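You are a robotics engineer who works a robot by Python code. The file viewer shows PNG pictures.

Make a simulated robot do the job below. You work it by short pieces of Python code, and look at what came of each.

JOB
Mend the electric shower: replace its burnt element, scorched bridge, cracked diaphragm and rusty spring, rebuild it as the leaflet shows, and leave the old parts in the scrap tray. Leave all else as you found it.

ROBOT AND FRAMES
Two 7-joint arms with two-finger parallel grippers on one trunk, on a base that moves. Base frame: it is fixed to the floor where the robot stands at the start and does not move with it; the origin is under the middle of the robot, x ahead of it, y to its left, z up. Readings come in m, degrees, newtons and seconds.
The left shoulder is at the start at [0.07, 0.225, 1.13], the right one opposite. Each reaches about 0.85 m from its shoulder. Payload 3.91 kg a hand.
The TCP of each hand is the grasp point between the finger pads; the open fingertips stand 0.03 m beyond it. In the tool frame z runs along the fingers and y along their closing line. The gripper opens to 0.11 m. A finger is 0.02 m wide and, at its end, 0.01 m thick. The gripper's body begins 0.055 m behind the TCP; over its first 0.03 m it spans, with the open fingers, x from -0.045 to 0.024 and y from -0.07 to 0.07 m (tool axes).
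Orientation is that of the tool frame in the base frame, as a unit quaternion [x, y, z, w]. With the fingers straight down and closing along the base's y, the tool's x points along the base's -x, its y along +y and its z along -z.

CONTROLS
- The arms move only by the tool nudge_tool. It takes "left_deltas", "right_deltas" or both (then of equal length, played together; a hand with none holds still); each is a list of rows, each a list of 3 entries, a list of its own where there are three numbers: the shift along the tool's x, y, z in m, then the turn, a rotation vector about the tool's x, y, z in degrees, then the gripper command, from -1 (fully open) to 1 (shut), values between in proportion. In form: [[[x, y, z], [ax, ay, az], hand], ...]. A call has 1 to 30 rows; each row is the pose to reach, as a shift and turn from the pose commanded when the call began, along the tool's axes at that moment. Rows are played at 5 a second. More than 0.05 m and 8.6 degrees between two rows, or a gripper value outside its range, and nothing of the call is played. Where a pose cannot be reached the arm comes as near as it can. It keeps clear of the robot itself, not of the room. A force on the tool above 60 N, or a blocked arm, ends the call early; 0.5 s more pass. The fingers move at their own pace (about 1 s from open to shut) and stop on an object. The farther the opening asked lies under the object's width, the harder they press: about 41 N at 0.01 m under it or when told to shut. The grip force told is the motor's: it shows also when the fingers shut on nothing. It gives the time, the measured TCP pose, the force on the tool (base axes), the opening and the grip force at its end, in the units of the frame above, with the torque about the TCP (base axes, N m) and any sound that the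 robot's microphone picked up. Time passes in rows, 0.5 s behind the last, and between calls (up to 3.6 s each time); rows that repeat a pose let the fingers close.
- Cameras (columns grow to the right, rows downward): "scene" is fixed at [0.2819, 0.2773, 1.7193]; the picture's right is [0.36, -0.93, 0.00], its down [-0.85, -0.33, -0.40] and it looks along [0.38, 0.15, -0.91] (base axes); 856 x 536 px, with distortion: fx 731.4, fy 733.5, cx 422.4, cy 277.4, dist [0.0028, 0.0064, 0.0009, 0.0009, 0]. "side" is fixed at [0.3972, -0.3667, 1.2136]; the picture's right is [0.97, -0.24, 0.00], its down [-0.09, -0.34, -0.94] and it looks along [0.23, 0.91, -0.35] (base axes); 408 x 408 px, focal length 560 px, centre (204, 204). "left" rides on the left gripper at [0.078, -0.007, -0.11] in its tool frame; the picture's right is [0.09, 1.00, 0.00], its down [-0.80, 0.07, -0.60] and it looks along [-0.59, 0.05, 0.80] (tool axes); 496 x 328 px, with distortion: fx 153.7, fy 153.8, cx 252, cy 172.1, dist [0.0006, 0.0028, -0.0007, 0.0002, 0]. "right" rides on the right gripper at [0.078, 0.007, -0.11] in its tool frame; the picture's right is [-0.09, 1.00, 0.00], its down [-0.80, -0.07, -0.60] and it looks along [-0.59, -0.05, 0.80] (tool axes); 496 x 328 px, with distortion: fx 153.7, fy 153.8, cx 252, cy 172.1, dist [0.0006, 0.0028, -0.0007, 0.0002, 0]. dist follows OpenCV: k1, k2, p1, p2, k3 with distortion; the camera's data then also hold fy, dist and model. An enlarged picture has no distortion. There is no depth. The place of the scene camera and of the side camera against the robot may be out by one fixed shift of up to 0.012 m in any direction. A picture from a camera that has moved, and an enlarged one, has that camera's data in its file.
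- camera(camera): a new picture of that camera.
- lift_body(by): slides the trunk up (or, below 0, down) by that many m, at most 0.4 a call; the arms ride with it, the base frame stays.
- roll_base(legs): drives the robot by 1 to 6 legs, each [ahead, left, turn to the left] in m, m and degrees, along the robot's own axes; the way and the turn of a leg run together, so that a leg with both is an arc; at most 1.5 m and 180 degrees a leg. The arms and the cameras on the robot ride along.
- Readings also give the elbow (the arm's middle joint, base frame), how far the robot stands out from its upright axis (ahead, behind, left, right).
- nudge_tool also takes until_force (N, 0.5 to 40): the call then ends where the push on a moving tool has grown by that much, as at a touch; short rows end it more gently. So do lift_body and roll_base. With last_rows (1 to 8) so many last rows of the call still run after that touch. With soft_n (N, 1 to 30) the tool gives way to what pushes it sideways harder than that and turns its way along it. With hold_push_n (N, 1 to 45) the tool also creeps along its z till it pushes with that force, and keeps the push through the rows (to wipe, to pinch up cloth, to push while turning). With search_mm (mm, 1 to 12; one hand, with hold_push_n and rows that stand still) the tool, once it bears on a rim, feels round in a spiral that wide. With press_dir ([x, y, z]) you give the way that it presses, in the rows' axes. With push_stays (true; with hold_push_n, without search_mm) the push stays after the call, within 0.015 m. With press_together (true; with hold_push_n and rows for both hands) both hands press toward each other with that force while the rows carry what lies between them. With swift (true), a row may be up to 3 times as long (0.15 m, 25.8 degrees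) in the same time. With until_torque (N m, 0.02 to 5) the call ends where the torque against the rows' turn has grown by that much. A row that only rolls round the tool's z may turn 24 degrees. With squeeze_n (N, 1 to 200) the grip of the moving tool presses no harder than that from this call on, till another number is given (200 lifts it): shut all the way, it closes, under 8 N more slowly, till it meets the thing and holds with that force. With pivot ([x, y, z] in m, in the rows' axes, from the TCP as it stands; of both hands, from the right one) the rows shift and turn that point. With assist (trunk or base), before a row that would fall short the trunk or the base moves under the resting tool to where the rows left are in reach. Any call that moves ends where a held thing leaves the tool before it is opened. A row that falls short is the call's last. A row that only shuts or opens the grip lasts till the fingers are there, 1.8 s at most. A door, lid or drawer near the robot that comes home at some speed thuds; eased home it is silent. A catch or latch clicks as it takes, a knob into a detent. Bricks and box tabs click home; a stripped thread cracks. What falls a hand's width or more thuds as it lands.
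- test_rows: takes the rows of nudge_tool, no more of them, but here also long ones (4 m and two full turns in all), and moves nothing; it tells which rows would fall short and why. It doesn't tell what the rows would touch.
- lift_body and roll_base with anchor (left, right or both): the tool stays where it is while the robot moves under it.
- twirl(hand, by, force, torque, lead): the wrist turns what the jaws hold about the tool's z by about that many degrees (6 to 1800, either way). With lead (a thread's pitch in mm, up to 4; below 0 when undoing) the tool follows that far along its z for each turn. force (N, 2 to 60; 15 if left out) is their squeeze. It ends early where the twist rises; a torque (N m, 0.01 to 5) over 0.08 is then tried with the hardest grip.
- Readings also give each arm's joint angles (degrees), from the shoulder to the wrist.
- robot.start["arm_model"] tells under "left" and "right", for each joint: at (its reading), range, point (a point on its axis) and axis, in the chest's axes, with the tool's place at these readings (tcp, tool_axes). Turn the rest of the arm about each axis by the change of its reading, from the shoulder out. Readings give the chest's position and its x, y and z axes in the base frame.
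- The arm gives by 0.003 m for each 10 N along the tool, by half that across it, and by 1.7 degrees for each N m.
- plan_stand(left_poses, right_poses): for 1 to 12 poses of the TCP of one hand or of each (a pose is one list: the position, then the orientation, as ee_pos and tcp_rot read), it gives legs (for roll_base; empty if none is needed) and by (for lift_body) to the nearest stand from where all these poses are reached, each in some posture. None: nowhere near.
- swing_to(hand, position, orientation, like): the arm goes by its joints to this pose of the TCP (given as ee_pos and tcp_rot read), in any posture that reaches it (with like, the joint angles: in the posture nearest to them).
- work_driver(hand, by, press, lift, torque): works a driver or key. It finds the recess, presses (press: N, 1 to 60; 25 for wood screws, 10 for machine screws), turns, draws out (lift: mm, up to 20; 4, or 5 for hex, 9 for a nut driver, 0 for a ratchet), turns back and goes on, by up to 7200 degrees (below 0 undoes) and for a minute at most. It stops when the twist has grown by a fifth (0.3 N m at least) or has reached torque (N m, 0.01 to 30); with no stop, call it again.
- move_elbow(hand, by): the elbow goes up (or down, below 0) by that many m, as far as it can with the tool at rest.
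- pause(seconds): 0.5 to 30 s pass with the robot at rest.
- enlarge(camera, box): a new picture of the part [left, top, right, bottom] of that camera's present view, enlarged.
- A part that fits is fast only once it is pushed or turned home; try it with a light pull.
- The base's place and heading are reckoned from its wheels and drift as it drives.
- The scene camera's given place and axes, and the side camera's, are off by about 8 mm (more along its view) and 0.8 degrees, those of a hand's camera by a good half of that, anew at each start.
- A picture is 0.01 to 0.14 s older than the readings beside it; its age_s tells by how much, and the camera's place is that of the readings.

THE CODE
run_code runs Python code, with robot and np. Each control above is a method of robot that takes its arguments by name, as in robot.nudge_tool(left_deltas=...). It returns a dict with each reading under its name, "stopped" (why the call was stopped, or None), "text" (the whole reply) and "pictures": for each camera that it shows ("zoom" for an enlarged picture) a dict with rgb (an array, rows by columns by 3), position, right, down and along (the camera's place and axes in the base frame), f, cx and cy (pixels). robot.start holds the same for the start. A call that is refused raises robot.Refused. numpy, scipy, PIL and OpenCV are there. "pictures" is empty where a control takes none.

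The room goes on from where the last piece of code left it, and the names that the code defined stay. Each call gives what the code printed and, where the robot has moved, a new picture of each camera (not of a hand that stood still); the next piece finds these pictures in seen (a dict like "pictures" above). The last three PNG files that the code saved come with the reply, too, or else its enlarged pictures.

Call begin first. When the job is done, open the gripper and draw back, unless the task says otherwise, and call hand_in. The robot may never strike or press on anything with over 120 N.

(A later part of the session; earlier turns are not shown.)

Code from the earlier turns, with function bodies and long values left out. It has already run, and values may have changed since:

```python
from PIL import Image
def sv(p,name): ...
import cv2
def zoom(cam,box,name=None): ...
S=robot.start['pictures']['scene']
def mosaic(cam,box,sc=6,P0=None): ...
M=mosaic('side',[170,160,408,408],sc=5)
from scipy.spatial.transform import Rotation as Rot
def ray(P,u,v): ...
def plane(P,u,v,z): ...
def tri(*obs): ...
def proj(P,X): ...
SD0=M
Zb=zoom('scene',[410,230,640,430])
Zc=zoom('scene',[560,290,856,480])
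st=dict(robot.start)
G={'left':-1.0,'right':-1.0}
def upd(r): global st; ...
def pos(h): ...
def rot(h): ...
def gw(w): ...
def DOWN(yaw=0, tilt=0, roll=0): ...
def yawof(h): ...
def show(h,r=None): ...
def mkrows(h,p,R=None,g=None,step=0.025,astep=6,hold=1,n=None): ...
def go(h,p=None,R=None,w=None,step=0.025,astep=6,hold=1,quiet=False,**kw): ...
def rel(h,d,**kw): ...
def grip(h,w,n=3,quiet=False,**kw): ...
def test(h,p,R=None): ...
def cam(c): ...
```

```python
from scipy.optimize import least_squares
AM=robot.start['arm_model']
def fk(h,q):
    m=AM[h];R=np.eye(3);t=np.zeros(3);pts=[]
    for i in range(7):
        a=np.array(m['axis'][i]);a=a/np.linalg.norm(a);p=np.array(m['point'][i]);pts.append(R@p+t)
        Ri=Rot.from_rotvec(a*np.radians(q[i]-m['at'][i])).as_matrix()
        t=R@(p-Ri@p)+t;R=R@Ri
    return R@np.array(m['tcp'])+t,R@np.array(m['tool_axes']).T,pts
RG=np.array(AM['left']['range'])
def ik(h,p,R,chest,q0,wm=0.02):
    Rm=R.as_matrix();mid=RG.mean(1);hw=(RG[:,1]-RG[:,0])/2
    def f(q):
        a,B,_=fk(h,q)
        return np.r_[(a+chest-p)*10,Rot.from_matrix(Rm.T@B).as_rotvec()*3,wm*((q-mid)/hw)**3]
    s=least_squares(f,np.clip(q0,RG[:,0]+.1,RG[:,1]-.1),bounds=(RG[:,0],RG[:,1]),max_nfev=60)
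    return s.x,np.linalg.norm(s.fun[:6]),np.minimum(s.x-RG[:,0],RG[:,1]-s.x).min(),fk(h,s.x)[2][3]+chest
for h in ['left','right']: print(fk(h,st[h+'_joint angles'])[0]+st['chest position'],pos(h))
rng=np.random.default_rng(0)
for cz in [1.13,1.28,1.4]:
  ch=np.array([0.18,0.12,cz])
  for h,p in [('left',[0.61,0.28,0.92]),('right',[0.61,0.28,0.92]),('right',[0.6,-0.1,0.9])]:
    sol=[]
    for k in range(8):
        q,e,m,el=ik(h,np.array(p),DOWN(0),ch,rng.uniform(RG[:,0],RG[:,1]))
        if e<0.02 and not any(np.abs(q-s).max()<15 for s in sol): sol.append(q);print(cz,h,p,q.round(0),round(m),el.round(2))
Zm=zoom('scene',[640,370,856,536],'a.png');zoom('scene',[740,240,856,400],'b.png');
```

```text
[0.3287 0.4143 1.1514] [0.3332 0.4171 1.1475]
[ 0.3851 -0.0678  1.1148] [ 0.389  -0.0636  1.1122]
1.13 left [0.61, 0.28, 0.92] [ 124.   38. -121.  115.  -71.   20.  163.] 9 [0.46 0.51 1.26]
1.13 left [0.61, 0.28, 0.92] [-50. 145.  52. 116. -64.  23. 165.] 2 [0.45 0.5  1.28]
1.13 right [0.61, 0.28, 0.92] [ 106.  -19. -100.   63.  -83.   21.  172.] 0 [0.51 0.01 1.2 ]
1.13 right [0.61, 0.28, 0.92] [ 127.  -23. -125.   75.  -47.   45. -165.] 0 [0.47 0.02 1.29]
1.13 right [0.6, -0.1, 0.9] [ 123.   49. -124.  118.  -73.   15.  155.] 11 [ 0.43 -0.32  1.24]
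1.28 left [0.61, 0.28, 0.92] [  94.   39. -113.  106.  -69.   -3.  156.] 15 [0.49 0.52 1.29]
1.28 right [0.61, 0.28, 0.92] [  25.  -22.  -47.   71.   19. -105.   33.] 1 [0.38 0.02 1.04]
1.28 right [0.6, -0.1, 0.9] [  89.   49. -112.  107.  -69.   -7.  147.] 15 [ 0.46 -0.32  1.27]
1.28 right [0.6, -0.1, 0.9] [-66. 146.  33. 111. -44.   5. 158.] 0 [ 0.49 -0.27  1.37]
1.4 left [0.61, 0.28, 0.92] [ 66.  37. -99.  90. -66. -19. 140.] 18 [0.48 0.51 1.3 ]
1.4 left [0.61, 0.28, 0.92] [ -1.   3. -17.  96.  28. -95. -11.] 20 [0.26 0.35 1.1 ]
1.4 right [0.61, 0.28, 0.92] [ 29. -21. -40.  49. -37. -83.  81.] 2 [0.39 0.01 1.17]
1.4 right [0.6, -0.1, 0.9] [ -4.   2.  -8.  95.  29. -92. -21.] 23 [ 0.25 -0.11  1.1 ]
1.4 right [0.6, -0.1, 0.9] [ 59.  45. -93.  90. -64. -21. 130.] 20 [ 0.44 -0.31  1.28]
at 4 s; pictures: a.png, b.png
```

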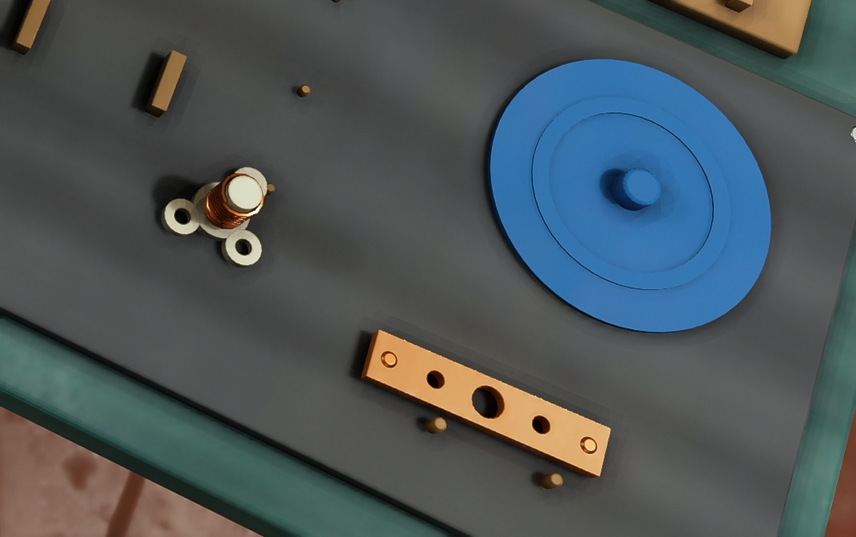

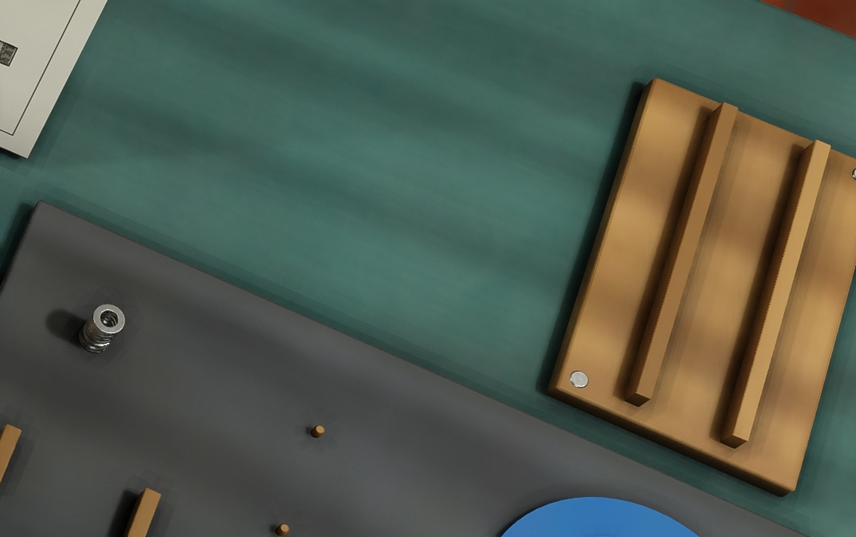

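```python
import time;t0=time.time()
for ch in [np.array([0.19,0.26,1.33]),np.array([0.19,0.26,1.42])]:
  print(ch)
  for h,p,yaw in [('right',[0.61,0.28,0.90],0),('right',[0.61,0.28,0.90],45),('right',[0.61,0.28,0.90],90),('right',[0.61,0.28,1.08],45),('right',[0.61,0.28,1.08],90),('right',[0.53,-0.06,0.88],90),('right',[0.8,0.08,0.9],45),('right',[0.78,-0.07,0.9],45),('right',[0.78,-0.07,1.05],45),('left',[0.61,0.58,0.9],-90),('left',[0.61,0.28,0.9],-90)]:
    sol=[]
    for q0 in [[70,20,-90,90,-60,-10,130],[20,10,-30,90,0,-80,0],[50,20,-60,90,-60,-50,60],[50,20,-60,90,-60,-50,-100]]:
        q0=np.array(q0,float)
        if h=='left' and False: pass
        q,e,m,el=ik(h,np.array(p),DOWN(yaw),ch,q0)
        if e<0.03 and not any(np.abs(q-s).max()<15 for s in sol): sol.append(q);print('  ',h,p,yaw,q.round(0),round(m),el.round(2))
print(time.time()-t0)
```

```text
[0.19 0.26 1.33]
   right [0.61, 0.28, 0.9] 0 [  76.    7. -105.   81.  -72.  -11.  164.] 8 [0.55 0.02 1.26]
   right [0.61, 0.28, 0.9] 0 [  11.   -4.  -42.   90.   23. -102.   19.] 13 [0.33 0.07 1.04]
   right [0.61, 0.28, 0.9] 0 [ 102.   -9. -140.   88.  -38.   13. -172.] 0 [0.55 0.09 1.38]
   right [0.61, 0.28, 0.9] 45 [  82.    5. -112.   83.  -66.   -5.  123.] 18 [0.55 0.03 1.28]
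   right [0.61, 0.28, 0.9] 45 [  11.   -4.  -42.   90.   23. -102.  -26.] 13 [0.33 0.07 1.04]
   right [0.61, 0.28, 0.9] 90 [  83.    4. -114.   83.  -65.   -3.   79.] 19 [0.55 0.03 1.29]
   right [0.61, 0.28, 0.9] 90 [  11.   -4.  -41.   90.   21. -102.  -70.] 13 [0.33 0.07 1.04]
   right [0.61, 0.28, 1.08] 45 [ 115.    6. -115.   99.  -64.   21.  138.] 20 [0.53 0.02 1.45]
   right [0.61, 0.28, 1.08] 90 [ 116.    5. -117.  100.  -62.   22.   94.] 22 [0.53 0.02 1.46]
   right [0.53, -0.06, 0.88] 90 [ 57.  72. -91. 111. -63. -20.  34.] 21 [ 0.35 -0.25  1.27]
   right [0.53, -0.06, 0.88] 90 [ -17.   -1.   12.  115.   18.  -99. -120.] 16 [0.19 0.03 1.04]
   right [0.53, -0.06, 0.88] 90 [ 41.  72. -72. 111. -67. -23.  32.] 17 [ 0.34 -0.25  1.25]
   right [0.8, 0.08, 0.9] 45 [  80.   12. -112.   40.  -67.   12.   77.] 17 [ 0.55 -0.01  1.27]
   right [0.8, 0.08, 0.9] 45 [ 40.   1.  -0.  49. -50. -89.   5.] 24 [0.47 0.03 1.12]
   right [0.78, -0.07, 0.9] 45 [  80.   31. -109.   47.  -66.   10.   64.] 18 [ 0.52 -0.11  1.28]
   right [0.78, -0.07, 0.9] 45 [ 34.   9.  15.  56. -44. -93. -19.] 22 [ 0.44 -0.02  1.1 ]
   right [0.78, -0.07, 1.05] 45 [ 106.   35. -126.   65.  -71.   23.   74.] 13 [ 0.5  -0.13  1.39]
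   right [0.78, -0.07, 1.05] 45 [  37.    7.    9.   77.    0. -115.  -56.] 0 [ 0.45 -0.01  1.1 ]
   left [0.61, 0.58, 0.9] -90 [  74.   62. -102.   98.  -65.  -11.   34.] 19 [0.41 0.74 1.29]
   left [0.61, 0.58, 0.9] -90 [  -2.    1.   12.  104.    9. -103. -111.] 12 [0.27 0.49 1.03]
   left [0.61, 0.28, 0.9] -90 [  84.   12. -115.   89.  -64.   -5.   77.] 20 [0.55 0.53 1.29]
   left [0.61, 0.28, 0.9] -90 [   8.   -0.  -36.   95.   21. -103.  -74.] 12 [0.31 0.47 1.04]
[0.19 0.26 1.42]
   right [0.61, 0.28, 0.9] 0 [ 50.   6. -82.  63. -73. -36. 139.] 11 [0.49 0.02 1.23]
   right [0.61, 0.28, 0.9] 0 [ 13.  -4. -31.  73. -39. -86.  70.] 19 [0.34 0.07 1.13]
   right [0.61, 0.28, 0.9] 45 [  61.    4. -100.   66.  -67.  -21.  104.] 17 [0.52 0.03 1.27]
   right [0.61, 0.28, 0.9] 45 [ 13.  -4. -31.  73. -41. -85.  27.] 19 [0.34 0.07 1.13]
   right [0.61, 0.28, 0.9] 90 [  63.    4. -103.   66.  -65.  -19.   61.] 19 [0.52 0.03 1.28]
   right [0.61, 0.28, 0.9] 90 [ 13.  -4. -31.  73. -41. -85. -18.] 19 [0.34 0.07 1.13]
   right [0.61, 0.28, 1.08] 45 [  99.    5. -115.   94.  -65.    8.  133.] 19 [0.55 0.02 1.46]
   right [0.61, 0.28, 1.08] 45 [  12.   -8.  -35.  100.    2. -115.  -11.] 0 [0.34 0.09 1.14]
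   right [0.61, 0.28, 1.08] 90 [ 101.    4. -117.   94.  -63.    9.   89.] 21 [0.55 0.03 1.47]
   right [0.61, 0.28, 1.08] 90 [  12.   -8.  -35.  100.    2. -115.  -56.] 0 [0.34 0.09 1.14]
   right [0.53, -0.06, 0.88] 90 [ 37.  63. -79.  97. -53. -25.  22.] 31 [ 0.35 -0.23  1.3 ]
   right [0.53, -0.06, 0.88] 90 [-14.   0.  24.  97. -49. -83. -65.] 23 [0.2  0.02 1.12]
   right [0.53, -0.06, 0.88] 90 [ 20.  61. -57.  96. -59. -30.  16.] 25 [ 0.32 -0.22  1.27]
   right [0.8, 0.08, 0.9] 45 [  70.   -2. -143.   20.  -45.   35.   92.] 4 [0.53 0.05 1.3 ]
   right [0.8, 0.08, 0.9] 45 [ 43.   3. -12.  30. -32. -70.  -7.] 26 [0.48 0.02 1.22]
   right [0.78, -0.07, 0.9] 45 [  69.   17. -121.   23.  -54.   23.   64.] 21 [ 0.53 -0.04  1.31]
   right [0.78, -0.07, 0.9] 45 [ 39.  15.  -1.  35. -39. -71. -16.] 33 [ 0.45 -0.04  1.21]
   right [0.78, -0.07, 1.05] 45 [  90.   35. -116.   57.  -68.   14.   70.] 16 [ 0.51 -0.12  1.41]
   right [0.78, -0.07, 1.05] 45 [  32.    7.    6.   70.   12. -103.  -65.] 12 [ 0.43 -0.01  1.18]
   left [0.61, 0.58, 0.9] -90 [ 54.  56. -90.  85. -58. -16.  24.] 26 [0.41 0.72 1.31]
   left [0.61, 0.58, 0.9] -90 [  0.   2.  22.  87. -43. -88. -69.] 25 [0.28 0.5  1.12]
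   left [0.61, 0.58, 0.9] -90 [ 34.  53. -59.  82. -67. -27.  15.] 17 [0.37 0.71 1.27]
   left [0.61, 0.28, 0.9] -90 [  64.   12. -104.   73.  -64.  -18.   60.] 20 [0.52 0.52 1.29]
   left [0.61, 0.28, 0.9] -90 [  8.  -2. -25.  79. -38. -87. -27.] 21 [0.32 0.47 1.13]
18.6620352268219
at 4 s; pictures: none, as the robot has not moved
```

```python
r=upd(robot.lift_body(by=0.2)); show('right',r)
r=upd(robot.roll_base(legs=[[0.0,0.26,0],[0.187,0,0]])); print(r['text'])
```

```text
right t 7.2 p [ 0.389  -0.0649  1.3128] ypr [-0.5  0.1 -0.1] F [-0.1, -1.1, -0.4] M [0.03, 0.0, -0.03] w 0.1099 gf 0.2 stop: None
time_s: 11.2
left_ee_pos: [0.5151, 0.6899, 1.3473]
left_tcp_rot: [-0.005, 1.0, -0.001, 0.002]
left_force: [0.1, 0.6, 0.6]
left_moment: [0.01, 0.03, 0.01]
left_grip_width: 0.1099
left_gripper_force: 0.1
left_joint angles: [13.8, 147.0, -1.5, 108.9, -83.8, 57.4, 104.2]
left_elbow: [0.2117, 0.6546, 1.5766]
right_ee_pos: [0.5769, 0.2073, 1.3114]
right_tcp_rot: [-0.002, 1.0, 0.0, -0.001]
right_force: [-0.4, 0.1, -0.1]
right_moment: [-0.03, 0.01, -0.01]
right_grip_width: 0.1099
right_gripper_force: 0.1
right_joint angles: [170.1, 12.9, -136.2, 112.6, -38.8, 63.7, -172.4]
right_elbow: [0.3223, -0.0095, 1.6187]
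trunk travel left (down, up): [-0.823, 0.117]
robot x, y, heading: [0.1838, 0.2623, 0.7]
stands out: [0.437, 0.265, 0.488, 0.346]
chest position: [0.1888, 0.2686, 1.3275]
chest axes: [[0.9999, 0.0114, -0.0043], [-0.0114, 0.9999, -0.0016], [0.0043, 0.0016, 1.0]]
at 11 s; pictures: scene, right, left, side
```

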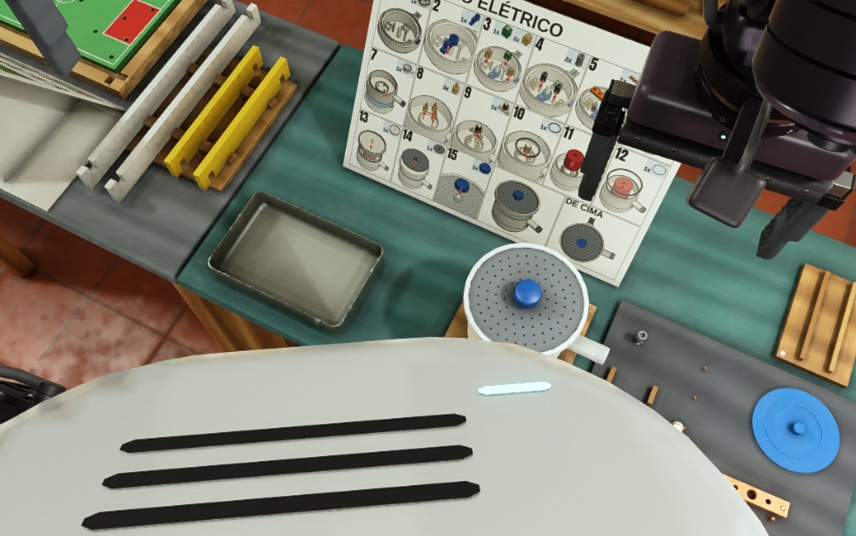

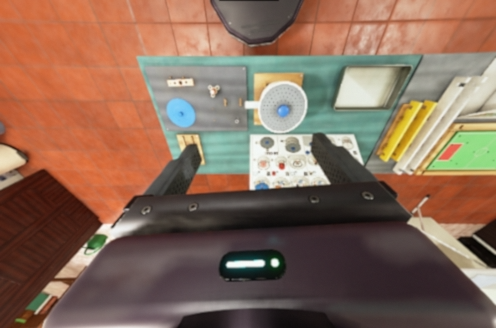

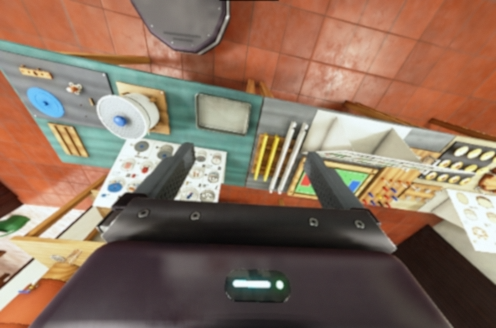

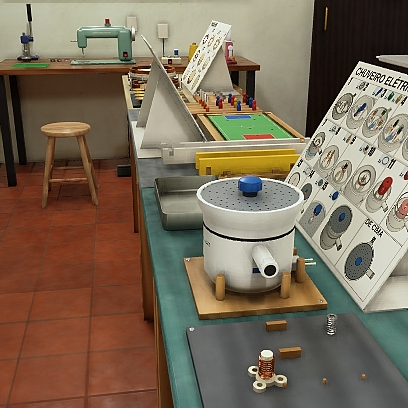

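```python
def chest(): return np.array(st['chest position'])
def swing(h,p,R,like=None):
    if like is None:
        like=ik(h,np.array(p),R,chest(),np.array([90,20,-110,90,-65,0,90.]))[0]
    r=upd(robot.swing_to(hand=h,position=list(map(float,p)),orientation=list(map(float,R.as_quat())),like=list(map(float,like))))
    show(h,r);print(r[h+'_joint angles'],np.round(like));return r
swing('right',[0.60,0.08,1.22],DOWN(60))
swing('left',[0.58,0.62,1.24],DOWN(-60))
r=upd(robot.lift_body(by=-0.07));print(r['text'])
```

```text
right t 17.0 p [0.6003 0.0793 1.2202] ypr [60.2 -0.2  0.1] F [0.2, -0.1, -0.9] M [-0.01, 0.03, -0.03] w 0.1099 gf 0.1 stop: None
[146.1, 41.3, -126.8, 118.2, -75.0, 36.8, 98.9] [ 146.   39. -127.  117.  -74.   37.   99.]
left t 19.1 p [0.5806 0.621  1.2399] ypr [-60.2   0.   -0.2] F [0.1, -1.0, 0.0] M [-0.02, -0.01, -0.02] w 0.1099 gf 0.0 stop: None
[-5.6, 134.9, 14.7, 115.9, -71.7, 41.9, 70.7] [ 161.   55. -147.  113.  -84.   33.   71.]
time_s: 20.5
left_ee_pos: [0.5802, 0.6198, 1.1706]
left_tcp_rot: [0.501, 0.865, 0.0, 0.0]
left_force: [-0.2, -0.7, 0.7]
left_moment: [-0.02, 0.0, 0.03]
left_grip_width: 0.1099
left_gripper_force: 0.1
left_joint angles: [-5.9, 134.4, 15.0, 115.9, -72.1, 41.4, 70.6]
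left_elbow: [0.2893, 0.7046, 1.4694]
right_ee_pos: [0.5986, 0.0801, 1.1507]
right_tcp_rot: [-0.502, 0.865, 0.001, 0.0]
right_force: [-0.2, 0.9, 0.9]
right_moment: [-0.03, 0.0, -0.02]
right_grip_width: 0.1099
right_gripper_force: 0.1
right_joint angles: [146.5, 41.1, -127.3, 118.5, -74.5, 36.9, 99.2]
right_elbow: [0.4012, -0.1404, 1.4521]
trunk travel left (down, up): [-0.753, 0.187]
robot x, y, heading: [0.1837, 0.2623, 0.7]
stands out: [0.48, 0.265, 0.517, 0.487]
chest position: [0.1879, 0.2665, 1.2598]
chest axes: [[0.9999, 0.0115, -0.003], [-0.0115, 0.9999, -0.0005], [0.003, 0.0005, 1.0]]
at 21 s; pictures: scene, right, left, side
```

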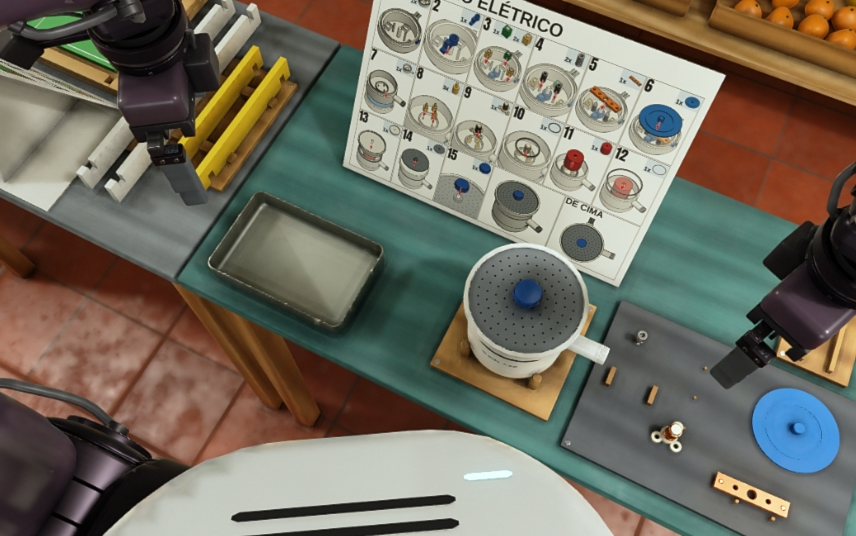

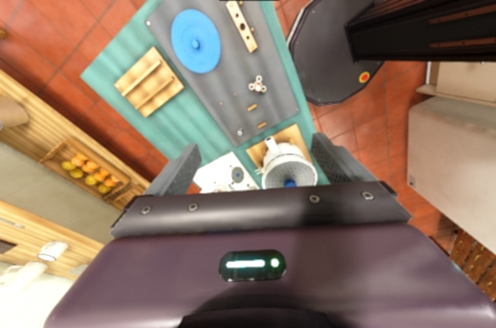

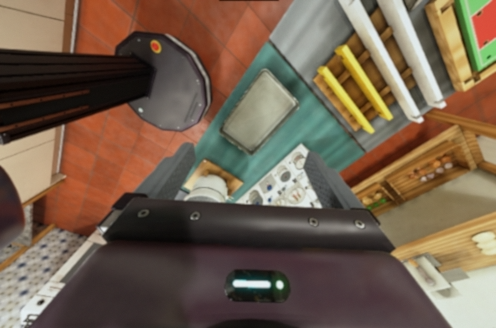

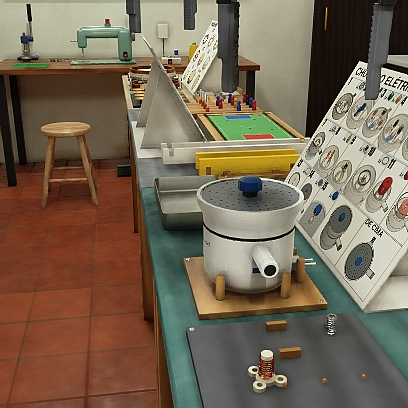

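```python
go('right',[0.62,0.17,1.08],DOWN(60))
def snap(c,box,name=None):
    p=zoom(c,box,name)
    if c in('left','right'):
        p['tp']=pos(c);p['tR']=rot(c)
    p['cam']=c
    return p
def refresh():
    return upd(robot.pause(seconds=0.5))
p=snap('right',[124,20,372,184],'a.png');print({k:v for k,v in p.items() if k!='rgb'},p['rgb'].shape)
p=snap('right',[230,90,313,145],'b.png');print({k:v for k,v in p.items() if k!='rgb'},p['rgb'].shape)
print(rot('right').inv().apply(p['position']-pos('right')),rot('right').inv().apply([p['right'],p['down'],p['along']]))
```

```text
right t 22.2 p [0.6206 0.1676 1.0798] ypr [59.7  0.2 -0.1] F [0.8, -0.2, -0.5] M [0.01, 0.02, 0.01] w 0.1099 gf 0.1 stop: None
   > right joints allow a turn about the tool's z of: [60.0, -290.0]
{'position': array([0.5745, 0.1035, 1.1902]), 'right': array([-0.815 ,  0.5795, -0.0029]), 'down': array([0.4651, 0.6572, 0.593 ]), 'along': array([ 0.3455,  0.482 , -0.8052]), 'f': 305.5, 'cx': 255.8, 'cy': 300.4, 'age_s': 0.023, 'tp': array([0.6206, 0.1676, 1.0798]), 'tR': Rotation.from_matrix(array([[-0.5038, -0.8638,  0.0003],
                            [-0.8638,  0.5038, -0.0045],
                            [ 0.0037, -0.0025, -1.    ]])), 'cam': 'right'} (324, 496, 3)
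{'position': array([0.5745, 0.1035, 1.1902]), 'right': array([-0.815 ,  0.5795, -0.0029]), 'down': array([0.4651, 0.6572, 0.593 ]), 'along': array([ 0.3455,  0.482 , -0.8052]), 'f': 908.1, 'cx': 132.7, 'cy': 483.9, 'age_s': 0.023, 'tp': array([0.6206, 0.1676, 1.0798]), 'tR': Rotation.from_matrix(array([[-0.5038, -0.8638,  0.0003],
                            [-0.8638,  0.5038, -0.0045],
                            [ 0.0037, -0.0025, -1.    ]])), 'cam': 'right'} (324, 496, 3)
[ 0.079   0.0073 -0.1101] [[-0.0899  0.996   0.0001]
 [-0.7998 -0.0721 -0.5958]
 [-0.5934 -0.0536  0.8031]]
at 22 s; pictures: scene, right, side, a.png, b.png
```

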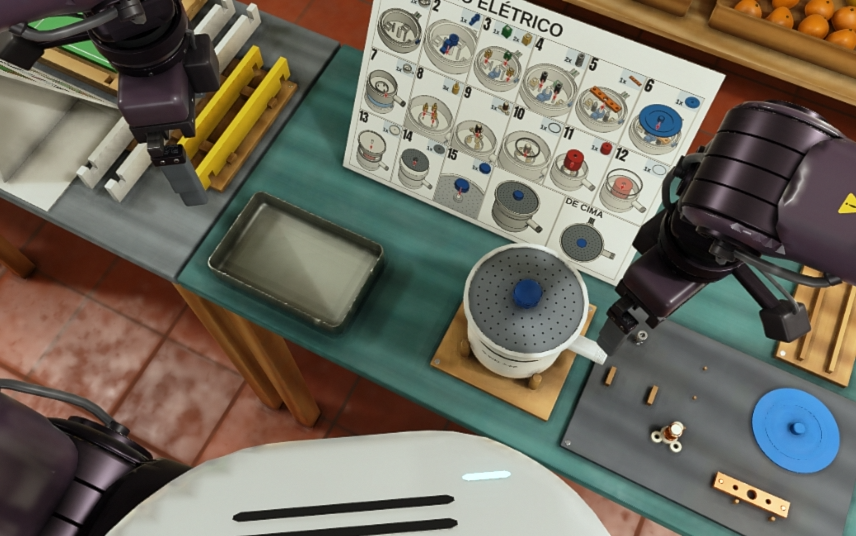

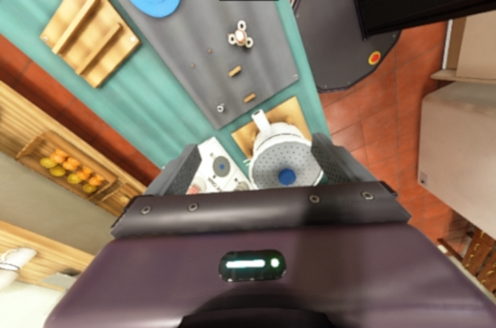

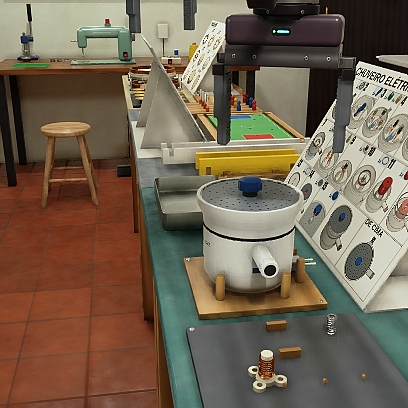

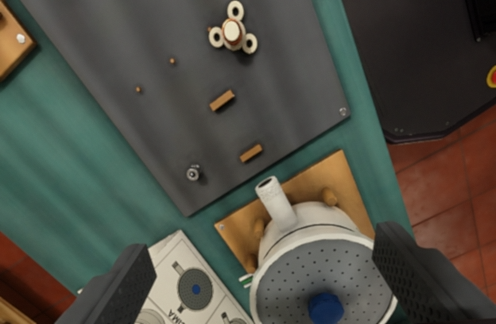

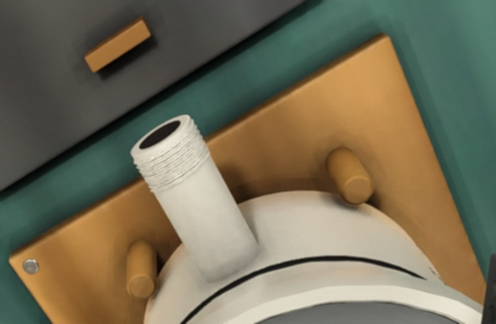

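```python
from scipy import ndimage as ndi
from PIL import ImageDraw
SIZE={'scene':(856,536),'side':(408,408),'left':(496,328),'right':(496,328)}
CAL={}   # cam -> (dt, drot) in the camera's own axes
def fix(p):
    c=p['cam']
    if 'raw' not in p: p['raw']={k:np.array(p[k],float) for k in('position','right','down','along')}
    w=p['raw'];B=np.array([w['right'],w['down'],w['along']]).T
    U,_,Vt=np.linalg.svd(B);B=U@Vt
    x=CAL.get(c,np.zeros(6))
    B2=B@Rot.from_rotvec(x[3:6]).as_matrix()
    p['position']=w['position']+B@x[:3];p['right'],p['down'],p['along']=B2.T
    return p
def full(c):
    p=dict(cam(c));p['cam']=c;return fix(p)
def look(c,X,half=0.03,P0=None,name=None):
    P0=P0 or full(c);W,H=SIZE[c]
    X=np.array(X,float)
    if (X-P0['position'])@P0['along']<0.02: return None
    u,v=proj(P0,X)
    if not(3<u<W-3 and 3<v<H-3): return None
    pts=proj(P0,X+np.array([[1,0,0],[-1,0,0],[0,1,0],[0,-1,0]])*half)
    hw=np.abs(pts[:,0]-u).max();hh=np.abs(pts[:,1]-v).max()
    s=min(6,W/2/hw,H/2/hh);s=max(s,1);bw,bh=int(np.ceil(W/s)),int(np.ceil(H/s))
    x0=int(np.clip(u-bw/2,0,W-bw));y0=int(np.clip(v-bh/2,0,H-bh))
    return fix(snap(c,[x0,y0,x0+bw,y0+bh],name))
def ortho(P,X,half,res):
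    n=int(round(half/res));a=np.arange(-n,n+1)*res
    gx,gy=np.meshgrid(-a,-a,indexing='ij')
    pts=np.stack([X[0]+gx,X[1]+gy,np.full_like(gx,X[2])],-1).reshape(-1,3)
    uv=proj(P,pts).reshape(2*n+1,2*n+1,2).astype(np.float32)
    return cv2.remap(P['rgb'],uv[...,0]-0.0,uv[...,1]-0.0,cv2.INTER_CUBIC,borderMode=cv2.BORDER_REPLICATE)
def circ(P,X,rs,search=0.003,res=0.0001,arc=None,sig=2,cap=None):
    X=np.array(X,float);rs=np.atleast_1d(rs);half=max(rs)+search+0.002
    im=ortho(P,X,half,res);n=im.shape[0]//2
    f=np.sqrt(im.astype(np.float32)+10)
    gr=np.stack([ndi.gaussian_filter(f[...,k],sig,order=(1,0)) for k in range(3)],-1);gc=np.stack([ndi.gaussian_filter(f[...,k],sig,order=(0,1)) for k in range(3)],-1)
    th=np.radians(np.linspace(*(arc or (0,360)),72,endpoint=False));m=int(search/res);best=(-1,)
    for r in rs:
        sc=np.zeros((2*m+1,2*m+1))
        for t in th:
            dr,dc=-np.cos(t),-np.sin(t);i=int(round(n+dr*r/res));j=int(round(n+dc*r/res))
            a=gr[i-m:i+m+1,j-m:j+m+1];b=gc[i-m:i+m+1,j-m:j+m+1]
            rad=np.linalg.norm(a*dr+b*dc,axis=-1);tan=np.linalg.norm(a*dc-b*dr,axis=-1)
            sc+=np.sqrt(np.maximum(rad-tan,0))
        k=np.unravel_index(sc.argmax(),sc.shape)
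        if sc[k]>best[0]: best=(sc[k],k,r)
    s,k,r=best;C=X+np.array([-(k[0]-m)*res,-(k[1]-m)*res,0])
    vis=im.copy();cc=(n+k[1]-m,n+k[0]-m)
    for t in th[::2]: cv2.circle(vis,(int(round(cc[0]-np.sin(t)*r/res)),int(round(cc[1]-np.cos(t)*r/res))),1,(255,0,255),-1)
    cv2.drawMarker(vis,(int(cc[0]),int(cc[1])),(255,0,0),cv2.MARKER_CROSS,9,1)
    return C,r,s/72,vis
def sheet(ims,name,cols=6,sz=200,labels=None):
    rows=(len(ims)+cols-1)//cols;o=np.zeros((rows*sz,cols*sz,3),np.uint8)
    for i,m in enumerate(ims):
        t=cv2.resize(m,(sz,sz),interpolation=cv2.INTER_AREA if m.shape[0]>sz else cv2.INTER_CUBIC)
        if labels: cv2.putText(t,str(labels[i]),(2,13),0,0.45,(255,255,0),1)
        o[i//cols*sz:(i//cols+1)*sz,i%cols*sz:(i%cols+1)*sz]=t
    Image.fromarray(o).save(name)
LM={'rBR':([0.6852,0.1992,0.8478],0.003),'rFL':([0.5487,0.3583,0.8471],0.003),'rM':([0.5125,0.1786,0.8471],0.003),'el':([0.5635,0.0695,0.8798],0.0055),'sp':([0.6654,0.1315,0.8691],0.0055),
 'rK':(plane(S,782,353,0.847)+[0.006,0,0],0.003),'bh':(plane(S,752,494,0.853)+[0.006,0,0],0.0052),'rM2':(plane(S,855,404,0.847)+[0.006,0,0],0.003)}
ims=[];lab=[]
for c in ['scene','side','right']:
    P0=full(c)
    for k,(X,r) in LM.items():
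        p=look(c,X,0.02,P0)
        if p is None: continue
        C,rr,s,vis=circ(p,X,r*np.array([.8,.9,1,1.1]),0.013,0.00015);ims.append(vis);lab.append(f'{c} {k} {s:.2f}');print(c,k,C,rr,round(s,2))
sheet(ims,'a.png',labels=lab)
```

```text
scene rBR [0.6783 0.2004 0.8478] 0.003 0.63
scene rFL [0.5418 0.3584 0.8471] 0.003 0.81
scene rM [0.5048 0.1791 0.8471] 0.003 1.06
scene el [0.5557 0.071  0.8798] 0.00605 1.06
scene sp [0.6581 0.1332 0.8691] 0.0055 1.01
scene rK [ 0.7075 -0.0388  0.847 ] 0.003 0.85
scene bh [ 0.5227 -0.0328  0.853 ] 0.00572 1.33
side rBR [0.6937 0.2035 0.8478] 0.003 0.8
side rFL [0.556  0.3624 0.8471] 0.003 1.11
side rM [0.5204 0.1815 0.8471] 0.003 1.09
side el [0.5716 0.0718 0.8798] 0.00605 1.09
side sp [0.6727 0.1338 0.8691] 0.0044 0.78
right rBR [0.6924 0.1971 0.8478] 0.0033000000000000004 0.58
right rFL [0.5613 0.3562 0.8471] 0.003 0.33
right rM [0.5237 0.174  0.8471] 0.003 0.96
right el [0.5746 0.0698 0.8798] 0.0055 1.25
right sp [0.6735 0.1312 0.8691] 0.0055 1.02
right rK [ 0.7248 -0.0346  0.847 ] 0.003 0.79
at 22 s; pictures: a.png
```

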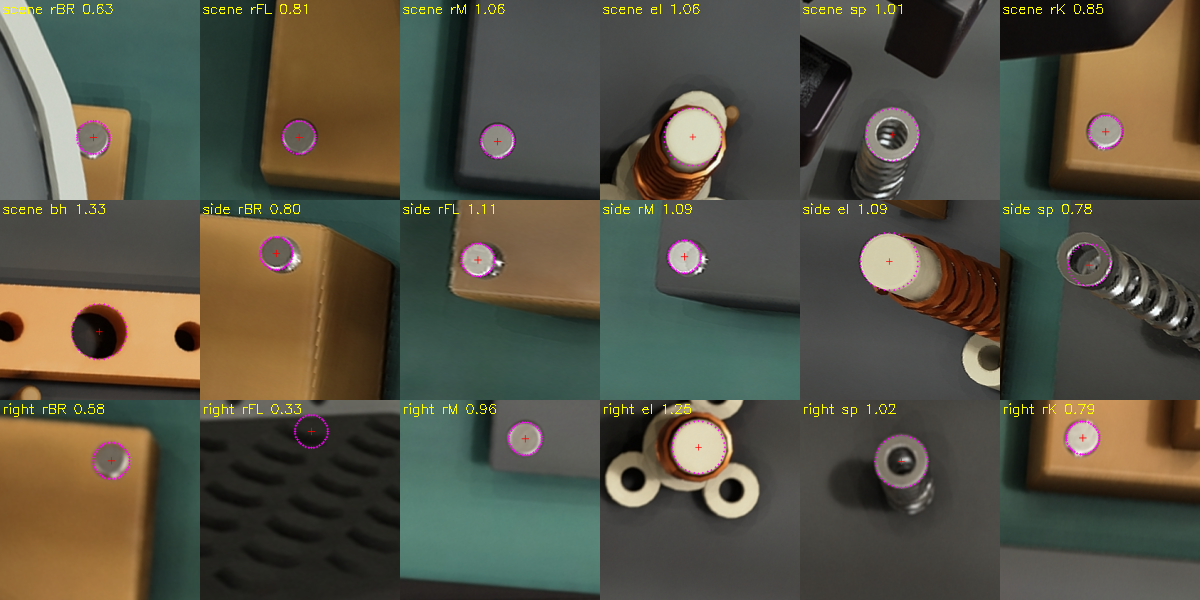

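```python
LM={'rBR':([0.692,0.198,0.8478],0.003),'rFL':([0.557,0.358,0.8471],0.003),'rM':([0.521,0.176,0.8471],0.003),'el':([0.573,0.070,0.8798],0.0058),'sp':([0.673,0.1315,0.8691],0.0055),
 'rK':([0.723,-0.037,0.847],0.003),'bh':([0.539,-0.033,0.853],0.0056)}
OBS=[];IMS=[];LAB=[]
def collect(c,search=0.008,off=(0,0,0),keys=None):
    P0=full(c)
    for k,(X,r) in LM.items():
        if keys and k not in keys: continue
        X=np.array(X)+off
        if c in('left','right'):
            u,v=proj(P0,X)
            if v>182 or (v>135 and (u<205 or u>305)): continue
        p=look(c,X,0.015,P0)
        if p is None: continue
        C,rr,s,vis=circ(p,X,r*np.array([.93,1,1.07]),search,0.00012)
        if s<0.5: continue
        q={kk:vv for kk,vv in p.items() if kk!='rgb'}
        OBS.append(dict(c=c,k=k,P=q,uv=proj(p,C),s=s,t=st['time_s']));IMS.append(vis);LAB.append(f'{len(OBS)-1} {c} {k} {s:.2f}')
for p,R in [([0.60,0.09,1.0],DOWN(60)),([0.65,0.06,0.97],DOWN(10)),([0.63,0.06,0.97],DOWN(110)),([0.58,0.03,1.0],DOWN(160)),([0.62,0.03,1.0],DOWN(90,-25)),([0.60,0.12,1.06],DOWN(70,20)),([0.64,0.33,1.08],DOWN(70))]:
    r=go('right',p,R,hold=3)
    if r['stopped']: break
    collect('right')
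sheet(IMS,'a.png',cols=9,sz=150,labels=LAB)
```

```text
right t 23.8 p [0.6011 0.093  0.9991] ypr [60.2  0.1 -0.1] F [-0.3, 0.2, 0.2] M [0.02, 0.0, -0.02] w 0.1099 gf 0.2 stop: None
   > right joints allow a turn about the tool's z of: [70.0, -280.0]
right t 26.5 p [0.6505 0.0603 0.9708] ypr [9.8 0.  0. ] F [0.4, -0.1, 0.3] M [-0.07, -0.02, 0.02] w 0.1099 gf 0.0 stop: None
   > right joints allow a turn about the tool's z of: [30.0, -320.0]
right t 30.6 p [0.6301 0.06   0.9697] ypr [110.   -0.3  -0.1] F [-0.1, 0.8, -0.5] M [0.01, 0.02, 0.0] w 0.1099 gf 0.1 stop: None
   > right joints allow a turn about the tool's z of: [130.0, -220.0]
right t 33.7 p [0.58   0.0278 0.9989] ypr [160.   -0.2  -0.1] F [0.1, -0.2, 0.4] M [-0.07, 0.04, 0.0] w 0.1099 gf 0.0 stop: None
   > right joints allow a turn about the tool's z of: [180.0, -170.0]
right t 37.0 p [0.6203 0.0312 1.0019] ypr [89.8 25.4 -0.3] F [0.2, -0.6, 0.0] M [0.02, -0.03, -0.02] w 0.1099 gf 0.1 stop: None
   > right joints allow a turn about the tool's z of: [90.0, -250.0]
right t 39.6 p [0.5971 0.119  1.0606] ypr [ 69.9 -20.1   0.4] F [0.3, 0.2, 1.1] M [0.0, 0.01, 0.0] w 0.1099 gf 0.0 stop: None
   > right joints allow a turn about the tool's z of: [80.0, -270.0]
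right t 43.0 p [0.6422 0.3308 1.0814] ypr [69.8  0.  -0.4] F [-0.6, -1.3, 0.5] M [0.03, -0.02, 0.01] w 0.1099 gf 0.1 stop: None
   > right joints allow a turn about the tool's z of: [70.0, -180.0]
at 43 s; pictures: scene, right, side, a.png
```

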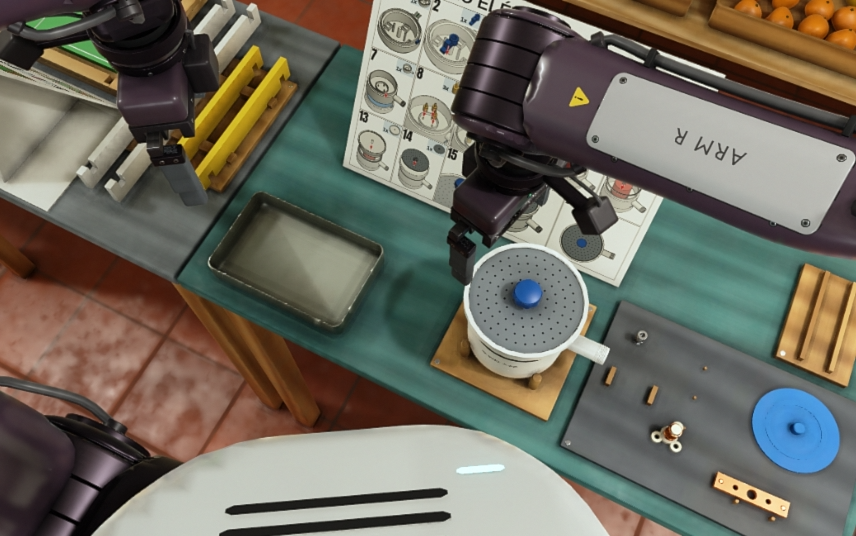

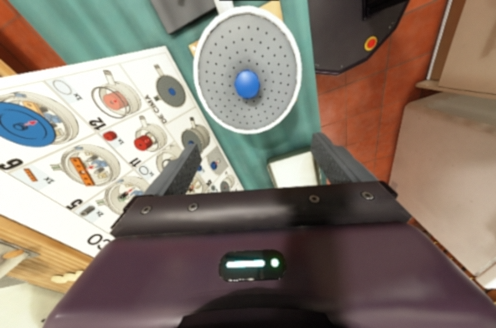

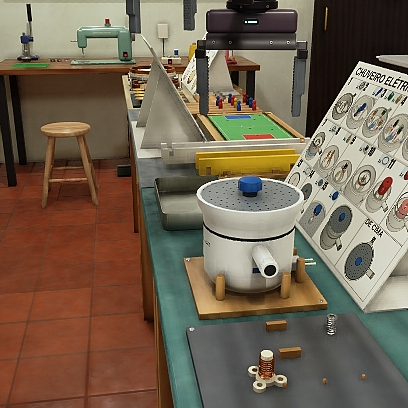

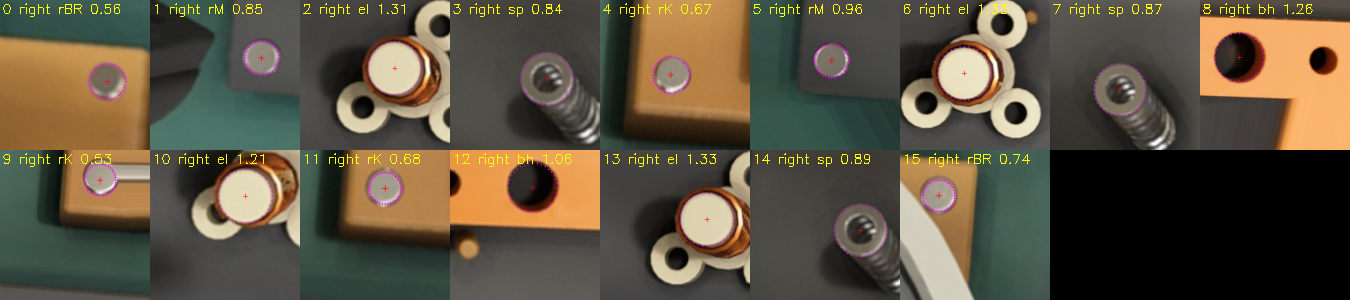

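```python
IMS=[];LAB=[]
collect('scene',0.005,(-0.015,0.002,0)); collect('side',0.005,(0,0.003,0))
go('right',[0.62,0.15,1.08],DOWN(70),quiet=True)
for p,R in [([0.62,0.14,1.04],DOWN(80)),([0.58,0.08,0.96],DOWN(90)),([0.66,0.10,0.95],DOWN(90)),([0.60,0.0,0.96],DOWN(90)),([0.62,0.08,1.03],DOWN(30,-15)),([0.56,0.08,1.05],DOWN(160,-10)),([0.56,0.06,1.03],DOWN(200))]:
    r=go('right',p,R,hold=3,quiet=True)
    if r['stopped']: break
    collect('right')
sheet(IMS,'a.png',cols=9,sz=150,labels=LAB)
def BA(obs,verbose=True,free=None):
    cs=free or sorted({o['c'] for o in obs});ks=sorted({o['k'] for o in obs})
    x0=np.r_[np.concatenate([CAL.get(c,np.zeros(6)) for c in cs]),np.concatenate([LM[k][0] for k in ks])]
    def res(x,ret=False):
        for i,c in enumerate(cs): CAL[c]=x[6*i:6*i+6].copy()
        L=dict(zip(ks,x[6*len(cs):].reshape(-1,3)));out=[]
        for o in obs:
            P=fix(o['P']);X=L[o['k']];d=np.linalg.norm(X-P['position'])
            oo,dd=ray(P,*o['uv']);e=np.cross(dd,X-oo)*1000;out.append(e)
        if ret: return np.array(out),L
        pr=[]
        for c in cs:
            s=[.005]*3+[.009]*3 if c in('left','right') else [.02]*3+[.02]*3
            pr.append(CAL[c]/s*0.4)
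        return np.r_[np.concatenate(out),np.concatenate(pr)]
    s=least_squares(res,x0,loss='soft_l1',f_scale=0.7,x_scale=0.001)
    e,L=res(s.x,True)
    for k in ks: LM[k]=(L[k],LM[k][1])
    if verbose:
        for c in cs: print(c,(CAL[c][:3]*1000).round(1),np.degrees(CAL[c][3:]).round(2))
        for k in ks: print(k,L[k])
        print([(i,round(float(np.linalg.norm(v)),1)) for i,v in enumerate(e)])
BA(OBS)
```

```text
right [-0.7  2.1  5.3] [-0.38 -0.28  0.16]
scene [8.2 6.5 5.3] [ 1.34 -0.55 -0.6 ]
side [ 3.9 10.7 -0.6] [-0.28  0.16 -0.45]
bh [ 0.5468 -0.0308  0.8364]
el [0.5799 0.0731 0.8617]
rBR [0.7051 0.2069 0.8289]
rFL [0.5637 0.3662 0.8276]
rK [ 0.7375 -0.0366  0.828 ]
rM [0.5274 0.1827 0.8284]
sp [0.6844 0.1374 0.8509]
[(0, 0.4), (1, 0.5), (2, 0.7), (3, 0.9), (4, 0.6), (5, 0.3), (6, 0.1), (7, 0.3), (8, 0.3), (9, 1.6), (10, 0.4), (11, 0.3), (12, 0.5), (13, 0.7), (14, 0.4), (15, 0.5), (16, 0.2), (17, 0.0), (18, 0.1), (19, 0.2), (20, 0.2), (21, 0.1), (22, 0.2), (23, 0.1), (24, 0.0), (25, 0.0), (26, 0.1), (27, 0.1), (28, 0.8), (29, 0.2), (30, 0.2), (31, 0.4), (32, 0.2), (33, 0.5), (34, 0.2), (35, 0.7), (36, 0.4), (37, 0.3), (38, 0.3), (39, 0.6), (40, 0.2)]
at 62 s; pictures: scene, right, side, a.png
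```

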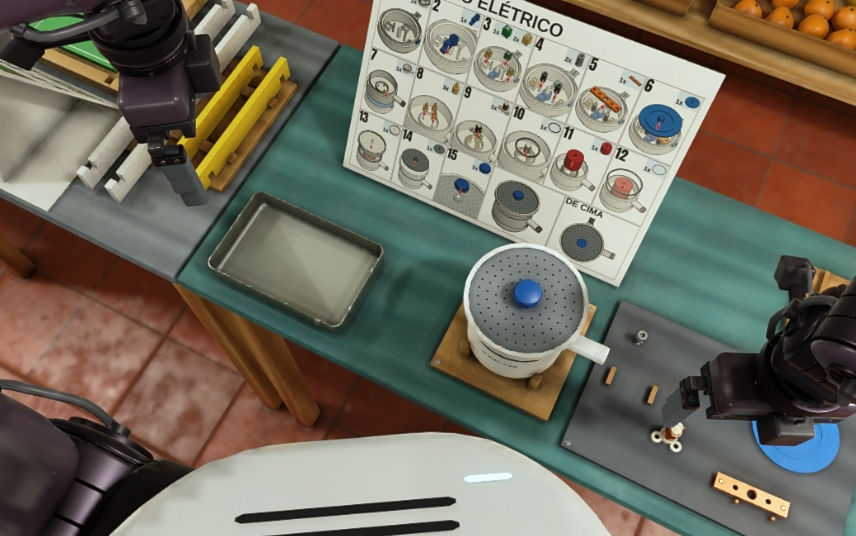

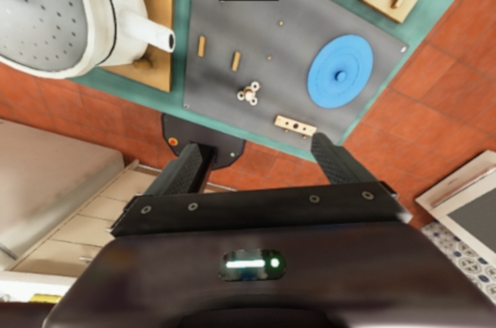

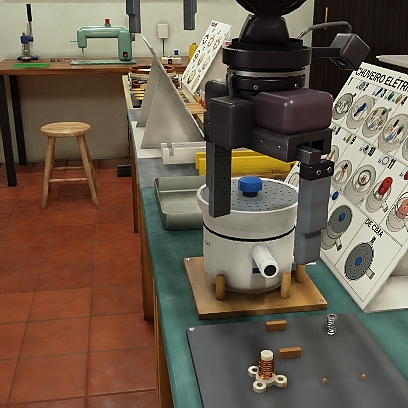

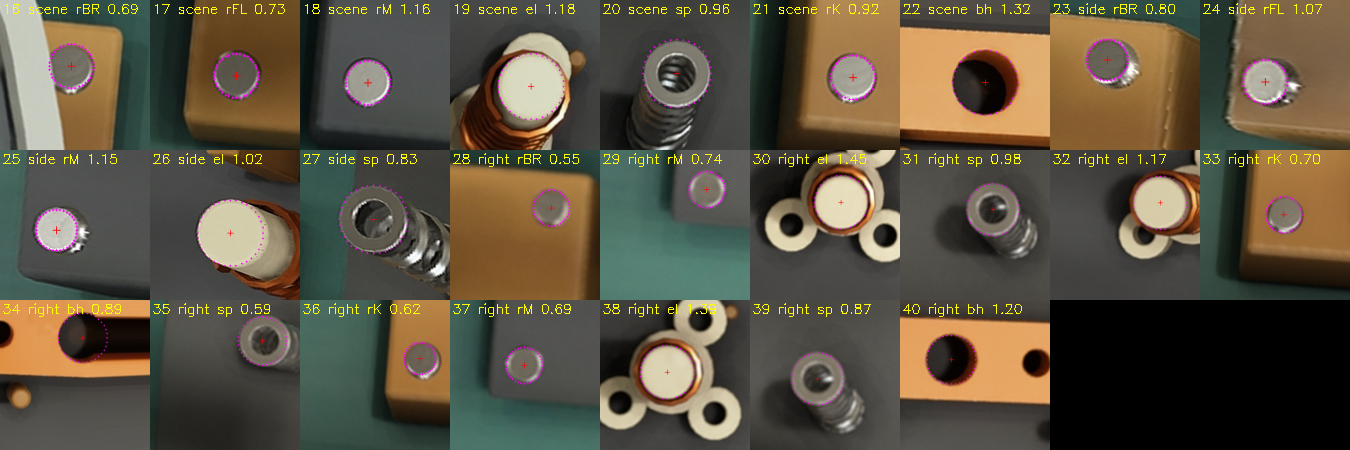

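```python
go('right',[0.59,0.015,0.93],DOWN(90),w=0.0,hold=3)
go('right',[0.59,0.015,0.885],DOWN(90),hold=2)
r=go('right',[0.59,0.015,0.85],DOWN(90),step=0.002,until_force=3)
r=refresh();show('right')
P1=look('side',pos('right')+[0,0,-0.02],0.04,name='a.png');P2=look('scene',pos('right')+[0,0,-0.02],0.04,name='b.png')
P3=look('right',pos('right')+[0,0,-0.02],0.03,name='c.png')
tip=pos('right')+rot('right').apply([0,0,0.03])
for P in (P1,P2,P3):
    if P is not None: print(proj(P,tip))
```

```text
right t 67.0 p [0.5898 0.0146 0.9288] ypr [89.8 -0.1  0.2] F [-0.6, -0.1, 0.7] M [-0.01, 0.02, 0.01] w 0.0 gf 28.5 stop: None
   > right joints allow a turn about the tool's z of: [110.0, -230.0]
right t 67.9 p [0.5895 0.0156 0.8836] ypr [90.4  0.2 -0.4] F [0.1, 0.3, 0.3] M [-0.02, -0.01, 0.0] w 0.0 gf 28.9 stop: None
   > right joints allow a turn about the tool's z of: [120.0, -230.0]
right t 71.4 p [0.589 0.014 0.86 ] ypr [89.8 -0.2  0.1] F [0.6, 0.4, 0.0] M [-0.01, -0.01, -0.03] w 0.0 gf 28.9 stop: stopped in row 15 (right hand): the force on the tool changed by as much as was asked; the commanded pose now lies on the row's line, as far along as the tool got
   > right joints allow a turn about the tool's z of: [120.0, -230.0]
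   > stopped in row 15 (right hand): the force on the tool changed by as much as was asked; the commanded pose now lies on the row's line, as far along as the tool got
right t 71.9 p [0.589  0.014  0.8601] ypr [89.8 -0.2  0.1] F [0.1, -0.5, 0.8] M [0.01, 0.01, -0.02] w 0.0 gf 28.8 stop: None
[411.0354 279.6086]
[248.2435 138.679 ]
at 72 s; pictures: scene, right, side, b.png, c.png
```

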